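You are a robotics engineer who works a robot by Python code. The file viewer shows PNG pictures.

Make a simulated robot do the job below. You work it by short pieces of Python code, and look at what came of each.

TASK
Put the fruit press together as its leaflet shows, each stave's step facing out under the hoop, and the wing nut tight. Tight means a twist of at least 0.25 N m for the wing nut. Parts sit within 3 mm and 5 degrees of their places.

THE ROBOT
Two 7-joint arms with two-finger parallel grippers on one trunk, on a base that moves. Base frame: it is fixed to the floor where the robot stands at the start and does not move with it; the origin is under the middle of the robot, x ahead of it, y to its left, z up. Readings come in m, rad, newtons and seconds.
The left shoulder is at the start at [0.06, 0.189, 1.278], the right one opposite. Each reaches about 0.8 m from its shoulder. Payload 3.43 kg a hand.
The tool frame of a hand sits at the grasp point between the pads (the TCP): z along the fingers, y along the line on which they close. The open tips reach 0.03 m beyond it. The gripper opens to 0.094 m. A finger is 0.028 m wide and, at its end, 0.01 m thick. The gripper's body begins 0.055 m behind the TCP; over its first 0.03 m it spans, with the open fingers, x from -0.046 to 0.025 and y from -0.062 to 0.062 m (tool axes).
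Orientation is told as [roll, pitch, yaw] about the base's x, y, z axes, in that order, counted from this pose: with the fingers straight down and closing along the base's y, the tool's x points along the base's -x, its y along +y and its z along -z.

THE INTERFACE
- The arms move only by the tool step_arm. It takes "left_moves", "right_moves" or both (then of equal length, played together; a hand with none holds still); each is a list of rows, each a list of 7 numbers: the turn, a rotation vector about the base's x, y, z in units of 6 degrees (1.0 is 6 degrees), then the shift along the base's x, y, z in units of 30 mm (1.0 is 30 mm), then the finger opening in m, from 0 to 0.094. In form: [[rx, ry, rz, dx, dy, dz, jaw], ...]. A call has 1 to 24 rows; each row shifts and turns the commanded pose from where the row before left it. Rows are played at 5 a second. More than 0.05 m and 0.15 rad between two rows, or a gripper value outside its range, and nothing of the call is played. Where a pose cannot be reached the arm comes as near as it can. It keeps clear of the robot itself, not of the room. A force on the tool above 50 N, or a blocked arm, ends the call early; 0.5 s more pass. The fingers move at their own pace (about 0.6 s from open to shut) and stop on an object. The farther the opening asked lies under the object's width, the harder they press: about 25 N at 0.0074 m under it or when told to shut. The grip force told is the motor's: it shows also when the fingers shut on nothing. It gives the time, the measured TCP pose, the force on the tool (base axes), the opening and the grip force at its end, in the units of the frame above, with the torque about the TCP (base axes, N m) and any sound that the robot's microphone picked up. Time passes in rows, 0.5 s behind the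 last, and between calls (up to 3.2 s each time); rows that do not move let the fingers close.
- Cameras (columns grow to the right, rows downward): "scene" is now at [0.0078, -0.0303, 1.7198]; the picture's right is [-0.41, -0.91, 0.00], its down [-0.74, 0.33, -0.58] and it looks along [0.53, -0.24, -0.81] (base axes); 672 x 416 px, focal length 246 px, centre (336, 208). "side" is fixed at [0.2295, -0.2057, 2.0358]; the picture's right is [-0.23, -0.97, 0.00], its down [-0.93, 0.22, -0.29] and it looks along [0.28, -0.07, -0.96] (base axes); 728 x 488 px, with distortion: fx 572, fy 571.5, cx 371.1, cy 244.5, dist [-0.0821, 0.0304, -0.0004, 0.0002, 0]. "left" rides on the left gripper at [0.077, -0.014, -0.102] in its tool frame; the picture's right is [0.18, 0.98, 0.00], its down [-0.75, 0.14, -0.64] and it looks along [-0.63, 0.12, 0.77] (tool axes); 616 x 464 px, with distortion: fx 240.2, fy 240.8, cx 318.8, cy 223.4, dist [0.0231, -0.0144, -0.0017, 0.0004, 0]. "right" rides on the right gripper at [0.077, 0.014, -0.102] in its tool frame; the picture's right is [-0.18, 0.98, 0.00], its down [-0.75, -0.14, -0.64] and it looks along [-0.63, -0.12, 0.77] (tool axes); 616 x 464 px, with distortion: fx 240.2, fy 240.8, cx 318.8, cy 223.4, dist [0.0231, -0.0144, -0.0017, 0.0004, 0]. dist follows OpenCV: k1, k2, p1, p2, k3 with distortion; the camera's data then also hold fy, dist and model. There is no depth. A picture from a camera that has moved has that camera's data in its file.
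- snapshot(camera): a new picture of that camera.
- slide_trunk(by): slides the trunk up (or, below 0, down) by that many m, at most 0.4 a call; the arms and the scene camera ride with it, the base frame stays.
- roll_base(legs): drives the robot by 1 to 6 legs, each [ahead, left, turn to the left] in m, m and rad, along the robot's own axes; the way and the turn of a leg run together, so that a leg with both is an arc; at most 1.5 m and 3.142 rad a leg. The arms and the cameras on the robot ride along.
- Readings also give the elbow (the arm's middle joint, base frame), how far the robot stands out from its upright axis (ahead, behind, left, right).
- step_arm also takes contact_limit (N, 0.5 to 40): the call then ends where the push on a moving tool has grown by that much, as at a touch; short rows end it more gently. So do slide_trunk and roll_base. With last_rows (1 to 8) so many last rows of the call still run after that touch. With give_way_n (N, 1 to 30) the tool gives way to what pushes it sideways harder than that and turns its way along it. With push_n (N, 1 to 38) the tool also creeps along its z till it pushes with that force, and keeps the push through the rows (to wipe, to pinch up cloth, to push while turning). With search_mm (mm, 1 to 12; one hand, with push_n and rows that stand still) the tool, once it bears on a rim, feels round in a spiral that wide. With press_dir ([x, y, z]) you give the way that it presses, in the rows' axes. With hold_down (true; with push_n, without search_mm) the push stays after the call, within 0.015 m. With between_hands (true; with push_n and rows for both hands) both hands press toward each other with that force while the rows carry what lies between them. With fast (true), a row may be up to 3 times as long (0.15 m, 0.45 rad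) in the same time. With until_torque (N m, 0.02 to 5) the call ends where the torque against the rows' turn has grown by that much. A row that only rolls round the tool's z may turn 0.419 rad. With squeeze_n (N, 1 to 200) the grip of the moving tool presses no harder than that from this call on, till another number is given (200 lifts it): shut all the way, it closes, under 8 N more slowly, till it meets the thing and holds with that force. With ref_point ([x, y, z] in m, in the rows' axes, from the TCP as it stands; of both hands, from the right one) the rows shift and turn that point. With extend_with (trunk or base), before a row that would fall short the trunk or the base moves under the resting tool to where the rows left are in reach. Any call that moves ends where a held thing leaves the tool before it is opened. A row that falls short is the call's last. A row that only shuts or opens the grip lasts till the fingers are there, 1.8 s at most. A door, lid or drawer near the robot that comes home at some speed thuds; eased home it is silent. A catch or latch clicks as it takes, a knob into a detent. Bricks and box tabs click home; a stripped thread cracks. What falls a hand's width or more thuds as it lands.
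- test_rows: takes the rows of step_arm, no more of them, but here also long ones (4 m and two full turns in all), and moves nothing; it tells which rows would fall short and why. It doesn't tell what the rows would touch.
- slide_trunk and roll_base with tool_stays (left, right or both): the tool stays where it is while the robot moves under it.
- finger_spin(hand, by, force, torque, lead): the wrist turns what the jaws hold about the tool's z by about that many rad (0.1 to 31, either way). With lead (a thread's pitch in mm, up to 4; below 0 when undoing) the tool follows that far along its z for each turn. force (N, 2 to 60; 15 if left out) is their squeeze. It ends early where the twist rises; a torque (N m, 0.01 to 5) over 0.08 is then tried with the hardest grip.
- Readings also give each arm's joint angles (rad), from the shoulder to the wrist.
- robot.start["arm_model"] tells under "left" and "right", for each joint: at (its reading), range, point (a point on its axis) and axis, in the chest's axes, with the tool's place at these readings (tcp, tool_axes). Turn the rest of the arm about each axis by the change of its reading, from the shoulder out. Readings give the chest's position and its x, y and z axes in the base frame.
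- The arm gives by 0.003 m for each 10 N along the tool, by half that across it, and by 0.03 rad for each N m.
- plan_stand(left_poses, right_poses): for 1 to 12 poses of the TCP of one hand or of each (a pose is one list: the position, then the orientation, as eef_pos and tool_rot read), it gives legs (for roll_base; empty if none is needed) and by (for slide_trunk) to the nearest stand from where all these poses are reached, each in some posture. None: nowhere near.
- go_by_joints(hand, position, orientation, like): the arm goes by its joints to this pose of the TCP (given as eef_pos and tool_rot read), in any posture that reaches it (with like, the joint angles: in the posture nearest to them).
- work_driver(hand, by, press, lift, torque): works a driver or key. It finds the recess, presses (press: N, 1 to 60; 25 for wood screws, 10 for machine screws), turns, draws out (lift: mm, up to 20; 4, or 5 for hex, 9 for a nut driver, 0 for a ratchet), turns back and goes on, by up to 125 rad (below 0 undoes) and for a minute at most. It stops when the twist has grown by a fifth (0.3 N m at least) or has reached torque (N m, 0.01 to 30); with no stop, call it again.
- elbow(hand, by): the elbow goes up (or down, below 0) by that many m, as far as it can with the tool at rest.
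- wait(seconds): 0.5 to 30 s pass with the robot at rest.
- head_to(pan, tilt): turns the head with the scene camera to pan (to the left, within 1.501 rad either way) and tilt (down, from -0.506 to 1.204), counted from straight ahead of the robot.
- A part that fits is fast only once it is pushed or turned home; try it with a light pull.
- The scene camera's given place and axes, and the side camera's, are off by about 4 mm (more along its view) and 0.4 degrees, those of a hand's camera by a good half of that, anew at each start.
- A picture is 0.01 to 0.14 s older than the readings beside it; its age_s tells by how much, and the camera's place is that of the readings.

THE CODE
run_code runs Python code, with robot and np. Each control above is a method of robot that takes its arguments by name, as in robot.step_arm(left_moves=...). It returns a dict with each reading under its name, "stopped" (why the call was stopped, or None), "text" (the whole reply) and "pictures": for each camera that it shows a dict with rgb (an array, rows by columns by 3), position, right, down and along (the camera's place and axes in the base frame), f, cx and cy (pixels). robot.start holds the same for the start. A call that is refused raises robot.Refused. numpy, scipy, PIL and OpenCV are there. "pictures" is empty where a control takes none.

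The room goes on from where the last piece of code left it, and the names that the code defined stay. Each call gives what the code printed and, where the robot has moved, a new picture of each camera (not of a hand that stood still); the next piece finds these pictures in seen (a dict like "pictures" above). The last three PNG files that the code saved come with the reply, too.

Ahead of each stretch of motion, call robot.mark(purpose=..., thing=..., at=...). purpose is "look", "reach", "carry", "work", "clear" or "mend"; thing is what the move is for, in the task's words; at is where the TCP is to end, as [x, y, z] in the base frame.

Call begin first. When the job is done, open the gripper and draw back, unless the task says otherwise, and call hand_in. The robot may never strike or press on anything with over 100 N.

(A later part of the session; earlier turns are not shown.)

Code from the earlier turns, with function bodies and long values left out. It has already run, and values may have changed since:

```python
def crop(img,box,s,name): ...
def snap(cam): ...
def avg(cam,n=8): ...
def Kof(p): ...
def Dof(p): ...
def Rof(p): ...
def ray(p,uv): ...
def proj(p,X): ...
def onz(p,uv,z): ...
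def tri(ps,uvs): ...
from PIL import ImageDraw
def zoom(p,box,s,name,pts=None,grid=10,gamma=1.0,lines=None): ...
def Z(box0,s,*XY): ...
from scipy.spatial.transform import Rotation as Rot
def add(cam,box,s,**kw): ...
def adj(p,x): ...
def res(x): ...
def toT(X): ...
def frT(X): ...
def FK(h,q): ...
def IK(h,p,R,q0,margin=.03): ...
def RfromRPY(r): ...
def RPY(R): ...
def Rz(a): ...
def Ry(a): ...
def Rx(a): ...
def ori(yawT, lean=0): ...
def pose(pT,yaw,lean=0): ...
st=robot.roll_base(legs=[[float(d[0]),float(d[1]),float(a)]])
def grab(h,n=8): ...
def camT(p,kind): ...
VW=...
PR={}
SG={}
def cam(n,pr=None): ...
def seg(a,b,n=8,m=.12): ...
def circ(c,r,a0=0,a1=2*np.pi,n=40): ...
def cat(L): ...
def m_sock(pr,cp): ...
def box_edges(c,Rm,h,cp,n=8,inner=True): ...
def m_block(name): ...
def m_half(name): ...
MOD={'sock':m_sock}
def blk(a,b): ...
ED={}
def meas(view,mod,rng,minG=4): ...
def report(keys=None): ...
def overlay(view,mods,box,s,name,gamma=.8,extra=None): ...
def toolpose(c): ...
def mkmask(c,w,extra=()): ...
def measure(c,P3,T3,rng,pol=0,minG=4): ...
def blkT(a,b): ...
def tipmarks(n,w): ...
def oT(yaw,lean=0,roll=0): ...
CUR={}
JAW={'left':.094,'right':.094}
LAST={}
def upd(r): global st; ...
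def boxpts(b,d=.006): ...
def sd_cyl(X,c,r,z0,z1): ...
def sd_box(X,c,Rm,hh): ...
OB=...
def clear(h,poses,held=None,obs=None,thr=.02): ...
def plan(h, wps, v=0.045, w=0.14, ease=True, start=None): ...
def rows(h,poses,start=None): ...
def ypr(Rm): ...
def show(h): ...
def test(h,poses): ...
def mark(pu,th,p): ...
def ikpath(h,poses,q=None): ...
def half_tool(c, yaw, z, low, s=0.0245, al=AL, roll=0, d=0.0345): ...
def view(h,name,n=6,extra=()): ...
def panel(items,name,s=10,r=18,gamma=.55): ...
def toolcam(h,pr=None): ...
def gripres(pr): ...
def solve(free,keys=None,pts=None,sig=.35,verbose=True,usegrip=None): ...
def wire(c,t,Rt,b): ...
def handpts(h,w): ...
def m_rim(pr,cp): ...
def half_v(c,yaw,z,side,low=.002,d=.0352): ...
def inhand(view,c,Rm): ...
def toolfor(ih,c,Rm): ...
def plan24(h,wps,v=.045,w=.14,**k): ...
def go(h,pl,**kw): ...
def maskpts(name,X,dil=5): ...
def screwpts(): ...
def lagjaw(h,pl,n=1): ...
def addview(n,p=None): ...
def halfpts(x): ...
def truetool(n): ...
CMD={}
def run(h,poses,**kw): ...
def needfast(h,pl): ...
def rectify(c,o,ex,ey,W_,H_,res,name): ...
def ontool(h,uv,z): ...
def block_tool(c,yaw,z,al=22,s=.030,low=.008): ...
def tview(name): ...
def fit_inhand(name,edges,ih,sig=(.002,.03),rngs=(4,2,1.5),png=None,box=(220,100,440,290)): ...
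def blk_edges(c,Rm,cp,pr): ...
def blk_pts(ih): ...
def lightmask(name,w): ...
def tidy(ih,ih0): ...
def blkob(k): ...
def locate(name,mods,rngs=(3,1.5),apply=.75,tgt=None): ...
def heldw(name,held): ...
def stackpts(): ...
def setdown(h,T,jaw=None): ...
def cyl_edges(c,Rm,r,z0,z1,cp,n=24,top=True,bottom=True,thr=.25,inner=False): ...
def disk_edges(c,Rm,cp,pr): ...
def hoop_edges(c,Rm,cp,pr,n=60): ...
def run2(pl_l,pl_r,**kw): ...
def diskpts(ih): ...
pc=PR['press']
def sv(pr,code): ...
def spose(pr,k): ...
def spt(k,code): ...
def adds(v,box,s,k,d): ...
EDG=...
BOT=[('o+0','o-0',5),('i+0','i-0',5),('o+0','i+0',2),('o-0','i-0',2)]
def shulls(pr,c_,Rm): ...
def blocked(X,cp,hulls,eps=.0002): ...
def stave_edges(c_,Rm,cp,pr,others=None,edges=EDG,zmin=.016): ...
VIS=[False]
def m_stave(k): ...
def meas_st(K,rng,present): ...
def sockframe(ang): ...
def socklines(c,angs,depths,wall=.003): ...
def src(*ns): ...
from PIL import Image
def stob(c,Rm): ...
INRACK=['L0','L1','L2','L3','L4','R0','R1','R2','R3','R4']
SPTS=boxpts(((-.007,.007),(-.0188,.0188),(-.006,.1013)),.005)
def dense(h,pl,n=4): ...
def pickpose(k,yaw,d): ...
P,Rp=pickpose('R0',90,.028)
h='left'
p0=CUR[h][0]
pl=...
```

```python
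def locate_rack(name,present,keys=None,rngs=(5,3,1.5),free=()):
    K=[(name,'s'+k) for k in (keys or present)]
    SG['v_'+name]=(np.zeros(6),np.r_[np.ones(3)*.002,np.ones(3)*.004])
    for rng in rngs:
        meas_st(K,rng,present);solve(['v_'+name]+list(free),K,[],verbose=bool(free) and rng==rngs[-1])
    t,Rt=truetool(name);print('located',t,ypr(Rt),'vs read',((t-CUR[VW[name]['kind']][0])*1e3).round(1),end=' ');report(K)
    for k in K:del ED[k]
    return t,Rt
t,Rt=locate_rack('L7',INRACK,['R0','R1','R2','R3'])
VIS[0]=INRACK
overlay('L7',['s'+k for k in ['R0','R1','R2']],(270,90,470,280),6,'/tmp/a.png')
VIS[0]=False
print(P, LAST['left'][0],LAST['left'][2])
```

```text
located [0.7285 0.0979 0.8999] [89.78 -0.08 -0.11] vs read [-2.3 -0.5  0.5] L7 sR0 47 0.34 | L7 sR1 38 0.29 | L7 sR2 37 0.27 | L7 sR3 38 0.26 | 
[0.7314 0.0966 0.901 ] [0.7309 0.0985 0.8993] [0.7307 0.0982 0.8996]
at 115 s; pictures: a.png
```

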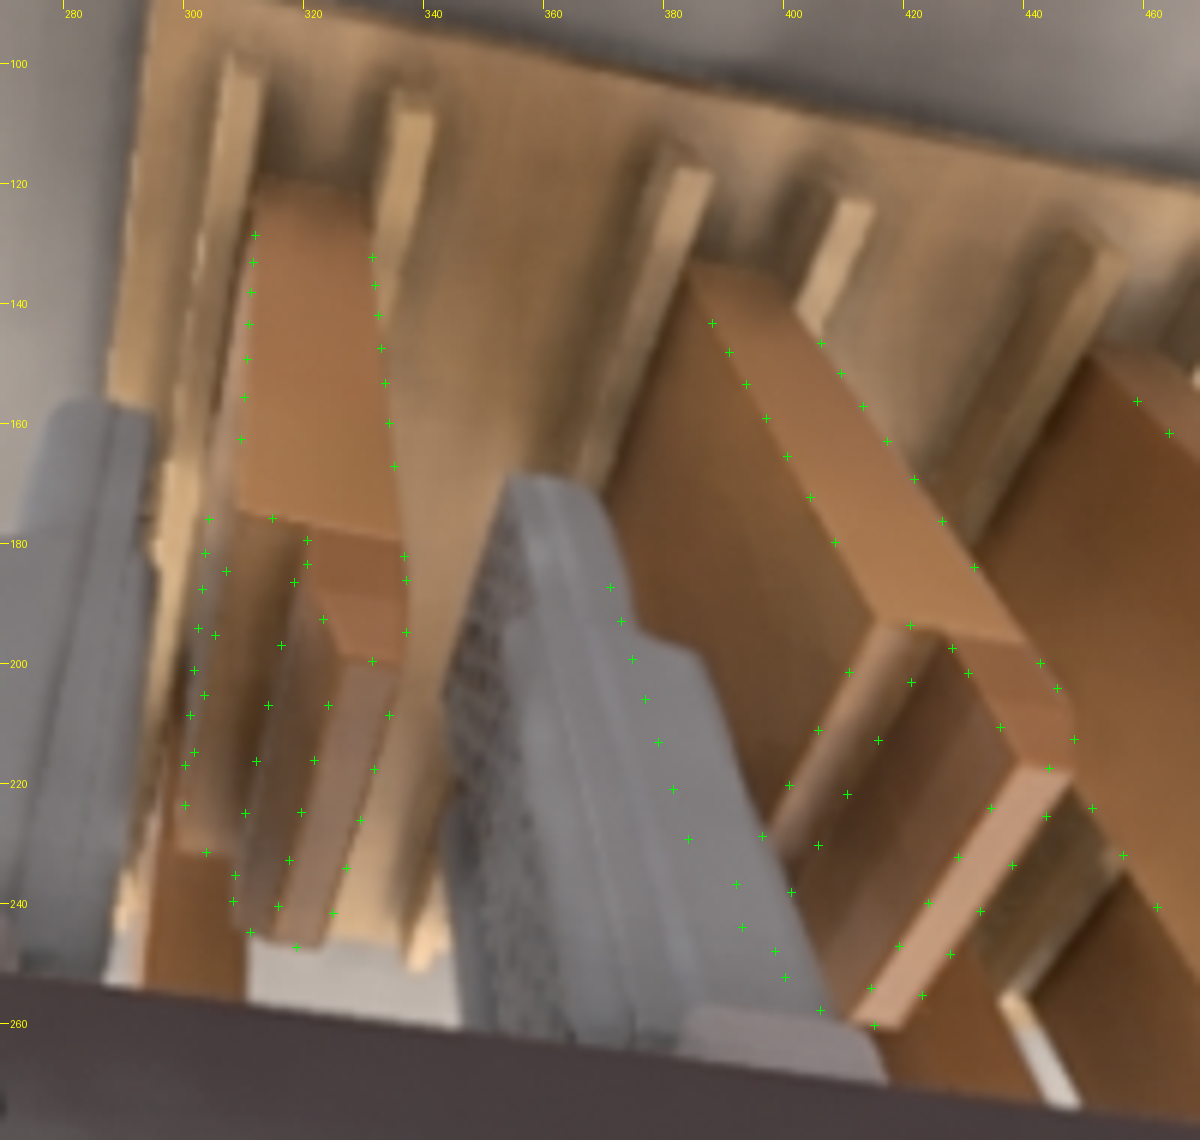

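```python
h='left'
RB=np.array([.002,.0004,-.0004])   # rack seen from this arm
for k in INRACK: PR['s'+k][:2]+=RB[:2];OB['s'+k]=stob(*spose(PR,k))
dP=P-t
CMD[h]=(CUR[h][0].copy(),CMD[h][1])
G=CUR[h][0]+dP
run(h,[(G,Rp,.022),(G,Rp,0),(G,Rp,0),(G,Rp,0)])
view(h,'L8');lightmask('L8',st['left_gripper_width'])
t,Rt=locate_rack('L8',INRACK,['R1','R2','R3'])
VIS[0]=INRACK
overlay('L8',['s'+k for k in ['R0','R1','R2']],(270,90,470,280),6,'/tmp/a.png')
VIS[0]=False
```

```text
left t 115.5 p [0.7332 0.0966 0.9015] yaw/lean/roll [89.84 -0.19  0.03] F [-0.3  0.6  1.6] M [-0.03  0.    0.02] w 0.0177 g 25.0 q [0.06 1.03 0.37 1.48 0.02 0.26 1.49]
['left_mean force: [-0.31, 0.08, -0.26]', 'right_mean force: [0.1, 0.03, -0.25]', "left joints allow a turn about the tool's z of: [4.538, -1.396]"]
  err mm [-0.5 -0.5  1. ] deg [-0.19  0.03 -0.08]
located [0.7331 0.0967 0.9021] [89.76  0.01 -0.09] vs read [-0.1  0.2  0.6] L8 sR1 52 0.20 | L8 sR2 37 0.23 | L8 sR3 38 0.26 |
at 116 s; pictures: scene, left, side, a.png
```

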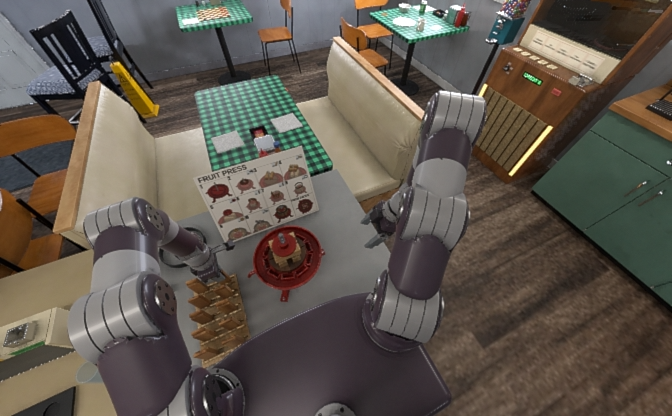

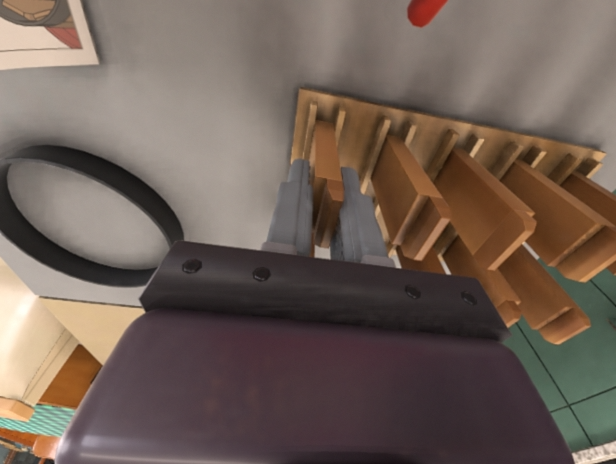

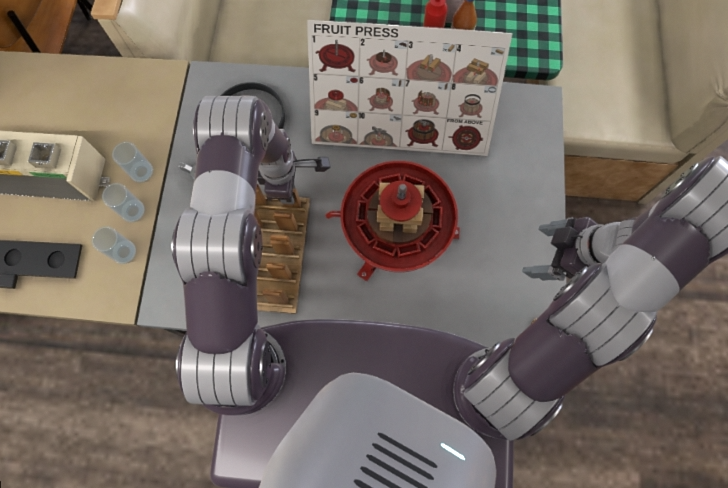

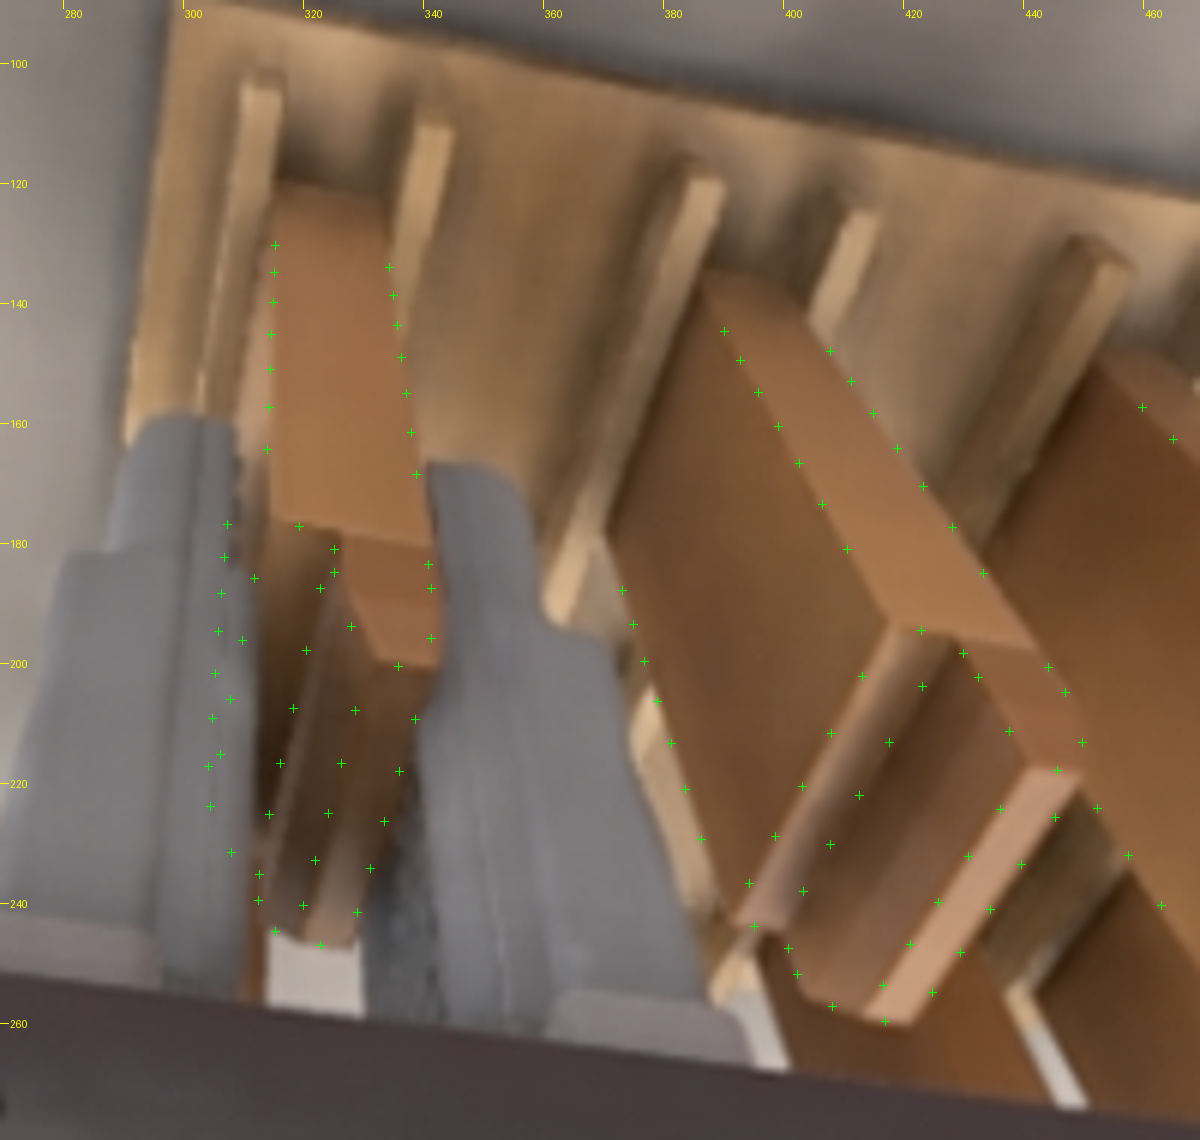

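```python
r=robot.snapshot(camera='left');print(r['text'][:1500]);print(r.keys())
print(PR['grip']);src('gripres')
q=toolcam('left')
w=.0177
ex=np.array([[x,s*w/2,z] for x in(.0135,) for s in(-1,1) for z in np.linspace(-.03,.03,7)])
c=dict(VW['L8']);zoom(c,(280,100,390,270),8,'/tmp/a.png',pts=proj(q,ex),gamma=.7)
```

```text
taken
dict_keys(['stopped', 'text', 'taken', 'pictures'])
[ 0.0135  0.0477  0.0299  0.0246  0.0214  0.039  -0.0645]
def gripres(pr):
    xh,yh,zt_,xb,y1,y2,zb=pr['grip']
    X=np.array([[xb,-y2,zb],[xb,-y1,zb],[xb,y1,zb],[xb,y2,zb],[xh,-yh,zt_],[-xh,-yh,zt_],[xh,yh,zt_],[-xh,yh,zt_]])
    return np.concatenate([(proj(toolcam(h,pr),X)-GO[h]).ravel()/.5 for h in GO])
at 116 s; pictures: a.png
```

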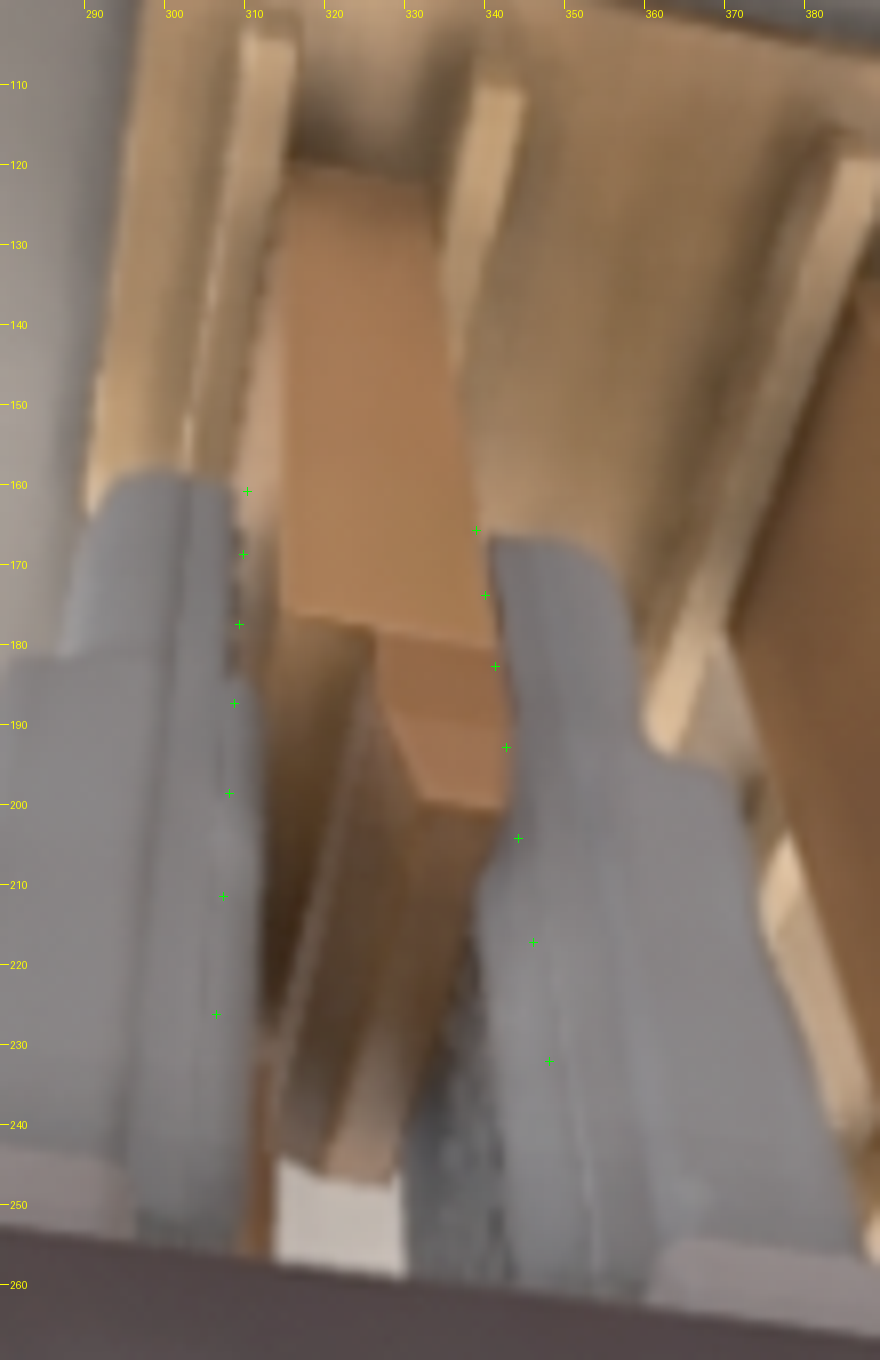

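```python
print({k:(v.get('w'),) for k,v in VW.items() if v.get('w') is not None})
print(PR['hdim'],PR['bdim'])
# rectify the plane x=+0.0135 of the tool (finger's side face)
def toolrect(name,x,png,y0=-.04,y1=.04,z0=-.06,z1=.04,res=.0001):
    c=dict(VW[name]);c.update(toolcam(c['kind']))
    im=rectify(c,np.array([x,y0,z1]),np.array([0,1,0]),np.array([0,0,-1]),int((y1-y0)/res),int((z1-z0)/res),res,png)
    im=Image.open(png);d=ImageDraw.Draw(im)
    for y in np.arange(np.ceil(y0/.005)*.005,y1,.005):d.line([(y-y0)/res,0,(y-y0)/res,15],fill=(255,255,0));d.text(((y-y0)/res+2,15),'%d'%round(y*1e3),fill=(255,255,0))
    for z in np.arange(np.ceil(z0/.005)*.005,z1,.005):d.line([0,(z1-z)/res,15,(z1-z)/res],fill=(255,255,0));d.text((17,(z1-z)/res-5),'%d'%round(z*1e3),fill=(255,255,0))
    w=VW[name]['w']
    for s in(-1,1):d.line([(s*w/2-y0)/res,0,(s*w/2-y0)/res,im.height],fill=(0,255,0))
    im.save(png)
toolrect('L8',.0135,'/tmp/a.png');toolrect('L7',.0135,'/tmp/b.png',-.05,.05)
zoom(VW['R35'],(210,130,500,300),5,'/tmp/c.png',gamma=.7)
```

```text
{'R1': (0.0939,), 'L1': (0.0941,), 'R2': (0.091,), 'R3': (0.0552,), 'R4': (0.084,), 'R5': (0.0647,), 'R6': (0.0647,), 'R7': (0.0001,), 'R8': (0.0001,), 'R9': (0.0841,), 'R10': (0.0652,), 'R11': (0.0652,), 'R12': (0.0,), 'R13': (0.0,), 'R14': (0.0,), 'R15': (0.0749,), 'R16': (0.0655,), 'R17': (0.0653,), 'R18': (0.0,), 'R19': (0.0,), 'R20': (0.0452,), 'R21': (0.0272,), 'T': (0.0356,), 'R22': (0.0342,), 'R23': (0.0457,), 'R24': (0.0269,), 'R25': (0.0341,), 'R26': (0.0458,), 'R27': (0.0269,), 'R28': (0.0338,), 'R29': (0.0338,), 'R30': (0.0699,), 'R31': (0.027,), 'R32': (0.027,), 'R33': (0.0268,), 'R34': (0.0268,), 'L2': (0.06,), 'R35': (0.08,), 'L3': (0.0356,), 'L4': (0.0356,), 'L5': (0.0356,), 'L6': (0.0356,), 'L7': (0.0348,), 'L8':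 (0.0177,)}
[0.0677 0.0027 0.0155 0.009  0.009 ] [0.0894 0.0276 0.0268]
at 116 s; pictures: a.png, b.png, c.png
```

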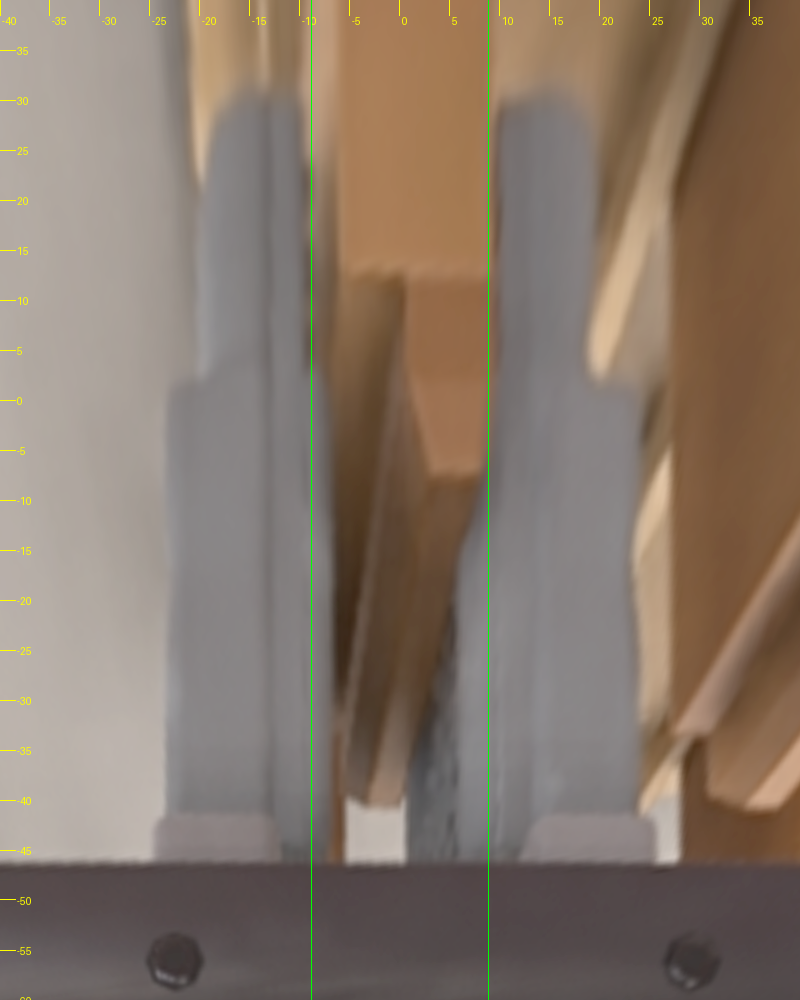

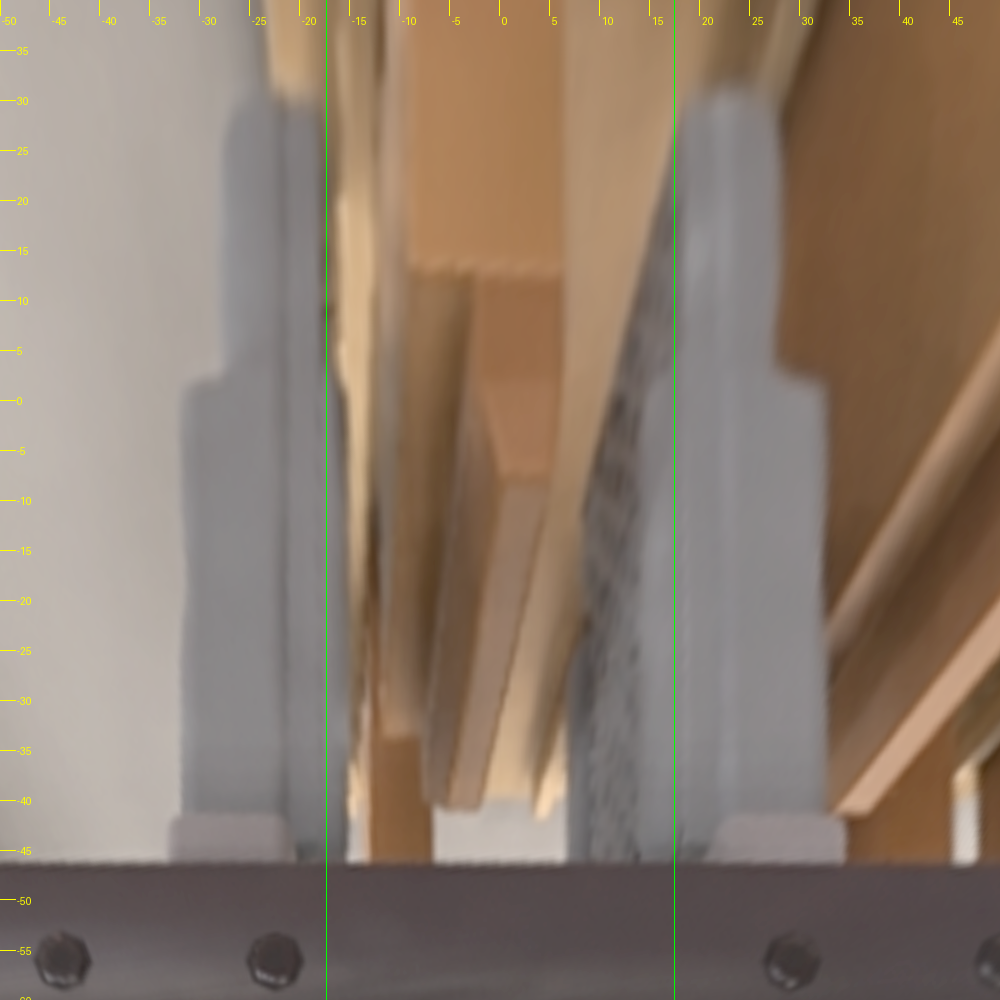

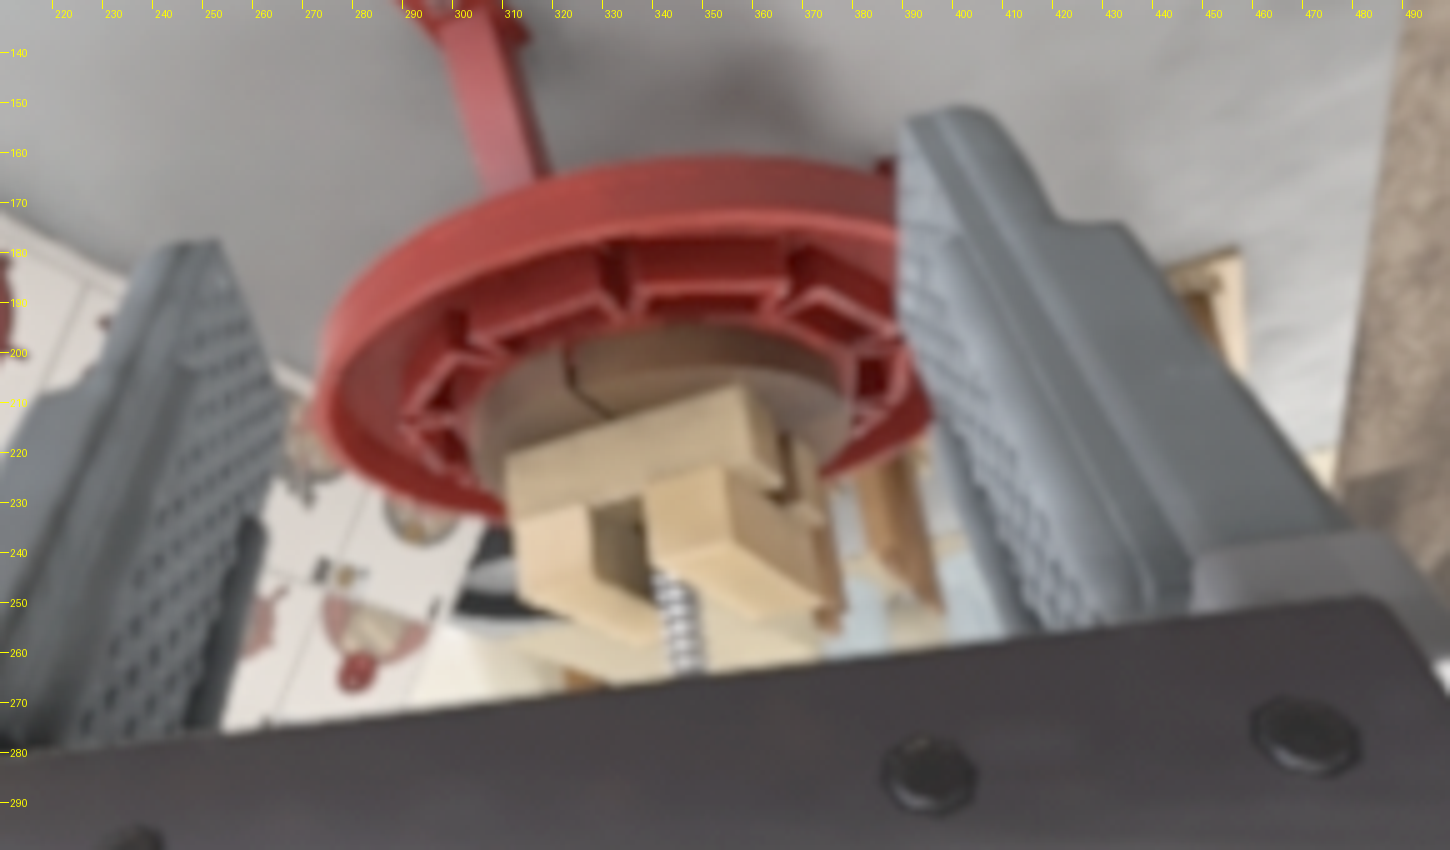

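```python
h='left';DG=.0105
P,Rp=pickpose('R0',90,DG)
print(P,t)
mark('mend','stave',P)
CMD[h]=(t.copy(),CMD[h][1])
run(h,[(t,Rp,.026),(P,Rp,.026),(P,Rp,.026),(P,Rp,.024),(P,Rp,0),(P,Rp,0)])
view(h,'L9');lightmask('L9',st['left_gripper_width'])
t,Rt=locate_rack('L9',INRACK,['R1','R2','R3'])
VIS[0]=INRACK
overlay('L9',['s'+k for k in ['R0','R1','R2']],(270,80,470,270),6,'/tmp/a.png')
VIS[0]=False
toolrect('L9',.0135,'/tmp/b.png')
```

```text
[0.7334 0.097  0.9185] [0.7331 0.0967 0.9021]
left t 117.4 p [0.7342 0.0961 0.9192] yaw/lean/roll [89.86  0.32 -0.02] F [0.8 0.4 0.1] M [ 0.04 -0.05 -0.03] w 0.0129 g 24.7 q [ 0.06  0.98  0.37  1.52 -0.02  0.27  1.54]
['left_mean force: [-0.25, 0.03, 0.12]', 'right_mean force: [0.14, -0.12, 0.04]', "left joints allow a turn about the tool's z of: [4.538, -1.396]"]
  err mm [ 0.9 -0.9  0.7] deg [ 0.32 -0.02 -0.07]
located [0.7338 0.0962 0.9188] [89.7   0.46 -0.17] vs read [-0.4  0.1 -0.4] L9 sR1 52 0.22 | L9 sR2 40 0.19 | L9 sR3 49 0.17 |
at 117 s; pictures: scene, left, side, a.png, b.png
```

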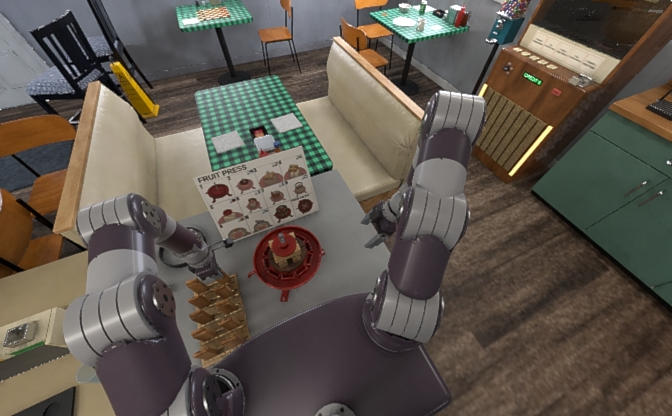

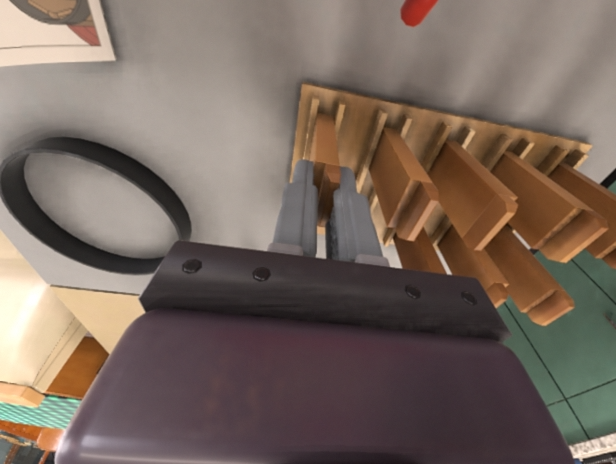

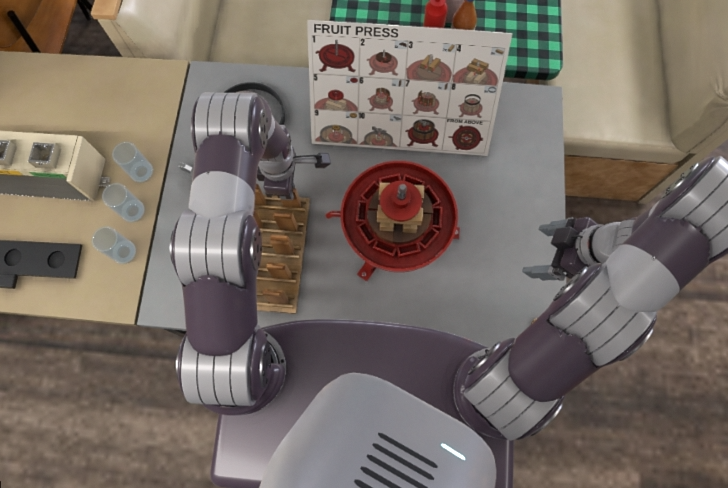

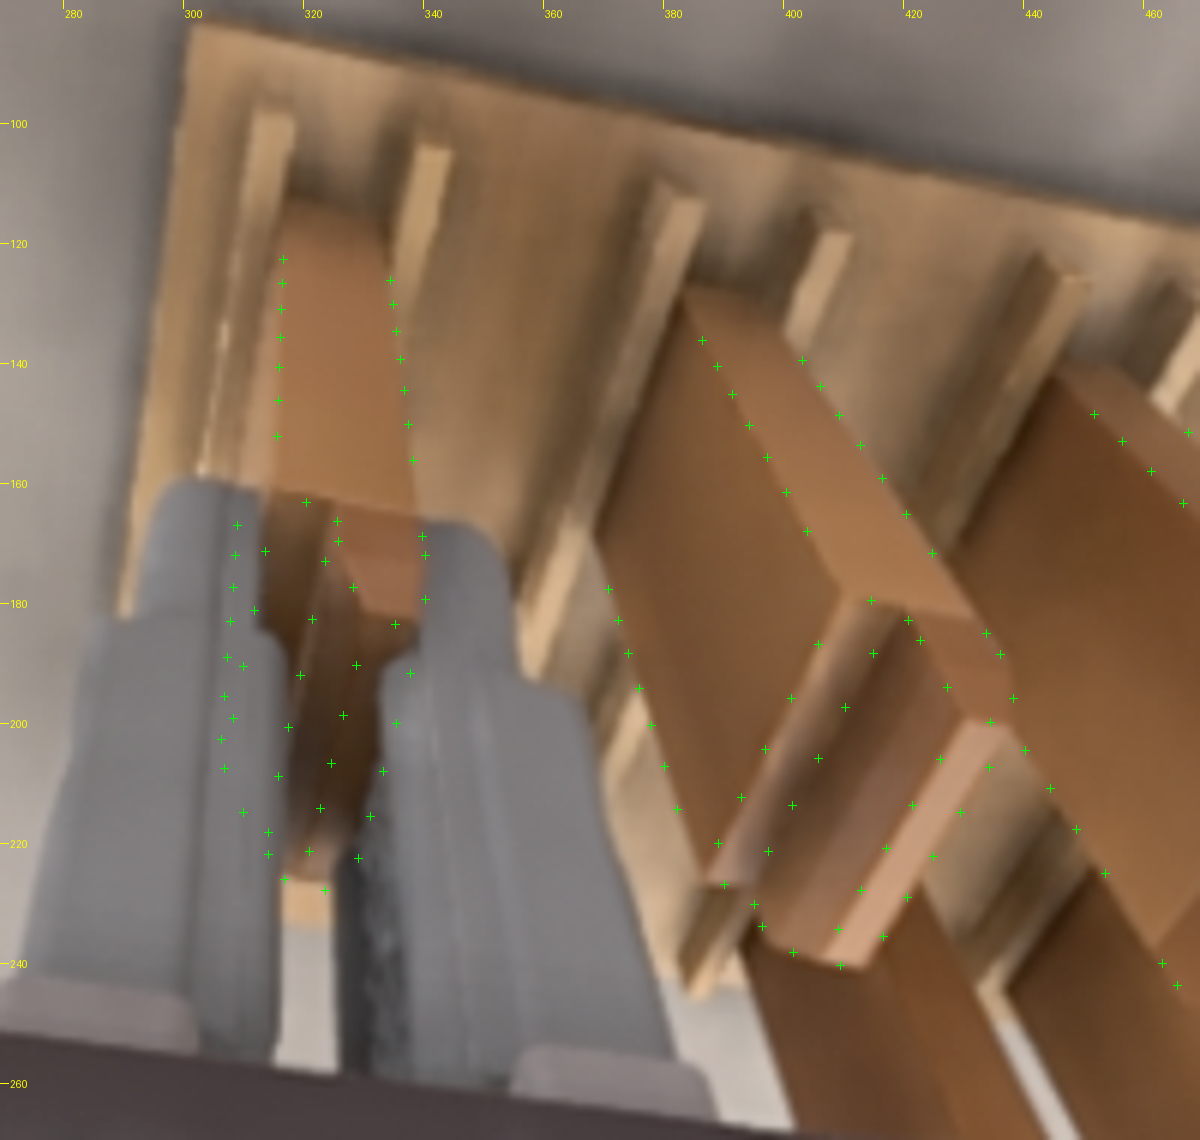

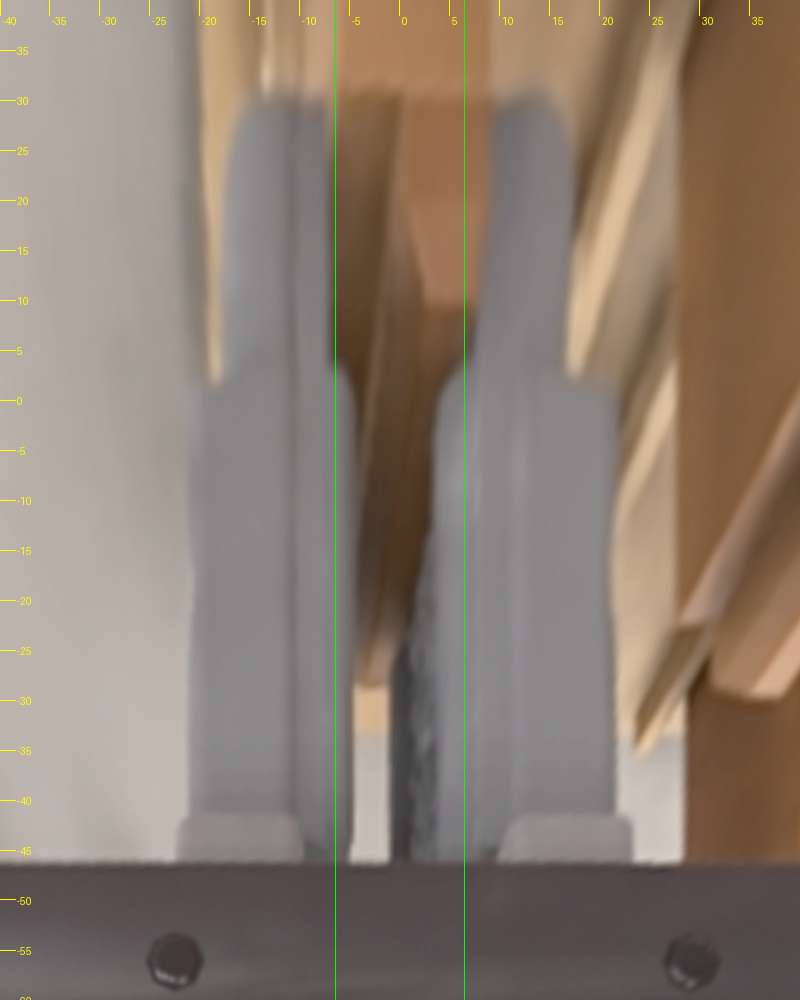

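```python
h='left'
def ih_from(t,Rt,k):
    c,Rm=spose(PR,k);p=Rt.T@(c-t);Rr=Rt.T@Rm
    # the flat pads square the stave: only its slide and its turn in the pad plane remain
    ex=np.array([0,np.sign(Rr[1,0]),0.]);ez=Rr[:,2].copy();ez[1]=0;ez/=np.linalg.norm(ez);p[1]=0
    return p,np.c_[ex,np.cross(ez,ex),ez]
IH=ih_from(t,Rt,'R0');print(IH)
INRACK.remove('R0');OB.pop('sR0')
def socktool(ih,ang,zb):
    c,Rm=sockframe(ang);return toolfor(ih,c+[0,0,zb],Rm)
Tp,TR=socktool(IH,18,.911);print(Tp,ypr(TR))
CMD[h]=(CMD[h][0]+.7*(t-CMD[h][0]),CMD[h][1])
p0=CMD[h][0]
pl=plan24(h,[(p0+[0,0,.07],Rp,0,.03),(np.array([.762,.02,1.04]),oT(96),0,.05),(Tp+[.003,.002,.02],TR,0,.014),(Tp,TR,0)],v=.036,w=.14,start=CMD[h])
held=SPTS@IH[1].T+IH[0]
print(len(pl),clear(h,dense(h,pl),held,thr=.02))
for x in pl: print(x[0].round(3),ypr(x[1]),round(x[2],3))
```

```text
(array([0.0001, 0.    , 0.1069]), array([[ 0.   , -1.   , -0.008],
       [-1.   ,  0.   ,  0.   ],
       [ 0.   ,  0.008, -1.   ]]))
[ 0.7738 -0.1238  1.0179] [107.8    0.46   0.  ]
11 {('held', 'table'): (0.0106, 0), ('held', 'tray'): (0.006, 43), ('held', 'rack'): (-0.0132, 0), ('held', 'halves'): (0.0037, 43), ('held', 'b1'): (0.0183, 43)}
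[0.734 0.096 0.939] [89.91  0.09 -0.01] 0.0
[0.734 0.095 0.972] [89.92  0.03 -0.  ] 0.0
[0.74  0.079 0.999] [91.22 -0.    0.  ] 0.0
[0.75  0.054 1.017] [93.33 -0.    0.  ] 0.0
[0.758 0.025 1.031] [95.47 -0.    0.  ] 0.0
[ 0.764 -0.007  1.038] [98.18  0.08  0.01] 0.0
[ 0.768 -0.04   1.039] [100.96   0.19   0.01] 0.0
[ 0.772 -0.072  1.039] [103.69   0.3    0.01] 0.0
[ 0.775 -0.105  1.038] [106.42   0.41   0.  ] 0.0
[ 0.775 -0.123  1.028] [107.8    0.46   0.  ] 0.0
[ 0.774 -0.124  1.018] [107.8    0.46   0.  ] 0.0
at 117 s; pictures: none, as the robot has not moved
```

```python
mark('carry','stave',Tp)
go(h,pl)
def stave_in(name,ih): t,Rt=toolpose(VW[name]);return Rt@ih[0]+t,Rt@ih[1]
view(h,'L10');lightmask('L10',st['left_gripper_width'])
c_,Rm_=stave_in('L10',IH)
Pe=stave_edges(c_,Rm_,cam('L10')['position'],PR,[],EDG+BOT,-1)
overlay('L10',['sock'],(240,70,440,230),6,'/tmp/a.png',extra=Pe[0][Pe[3]])
zoom(VW['L10'],(280,80,370,170),12,'/tmp/b.png',gamma=.7)
view('right','R36');zoom(VW['R36'],(240,150,420,290),6,'/tmp/c.png',gamma=.7)
```

```text
left t 120.0 p [ 0.7735 -0.1229  1.0176] yaw/lean/roll [107.72   0.3   -0.11] F [-0.3  0.9 -1.3] M [-0.   -0.02 -0.02] w 0.0129 g 25.2 q [-0.42  0.93  0.2   1.33 -0.01  0.69  2.31]
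["left joints allow a turn about the tool's z of: [5.236, -0.698]"]
  err mm [-0.3  0.9 -0.3] deg [-0.11 -0.16 -0.08]
at 120 s; pictures: scene, left, side, a.png, b.png, c.png
```

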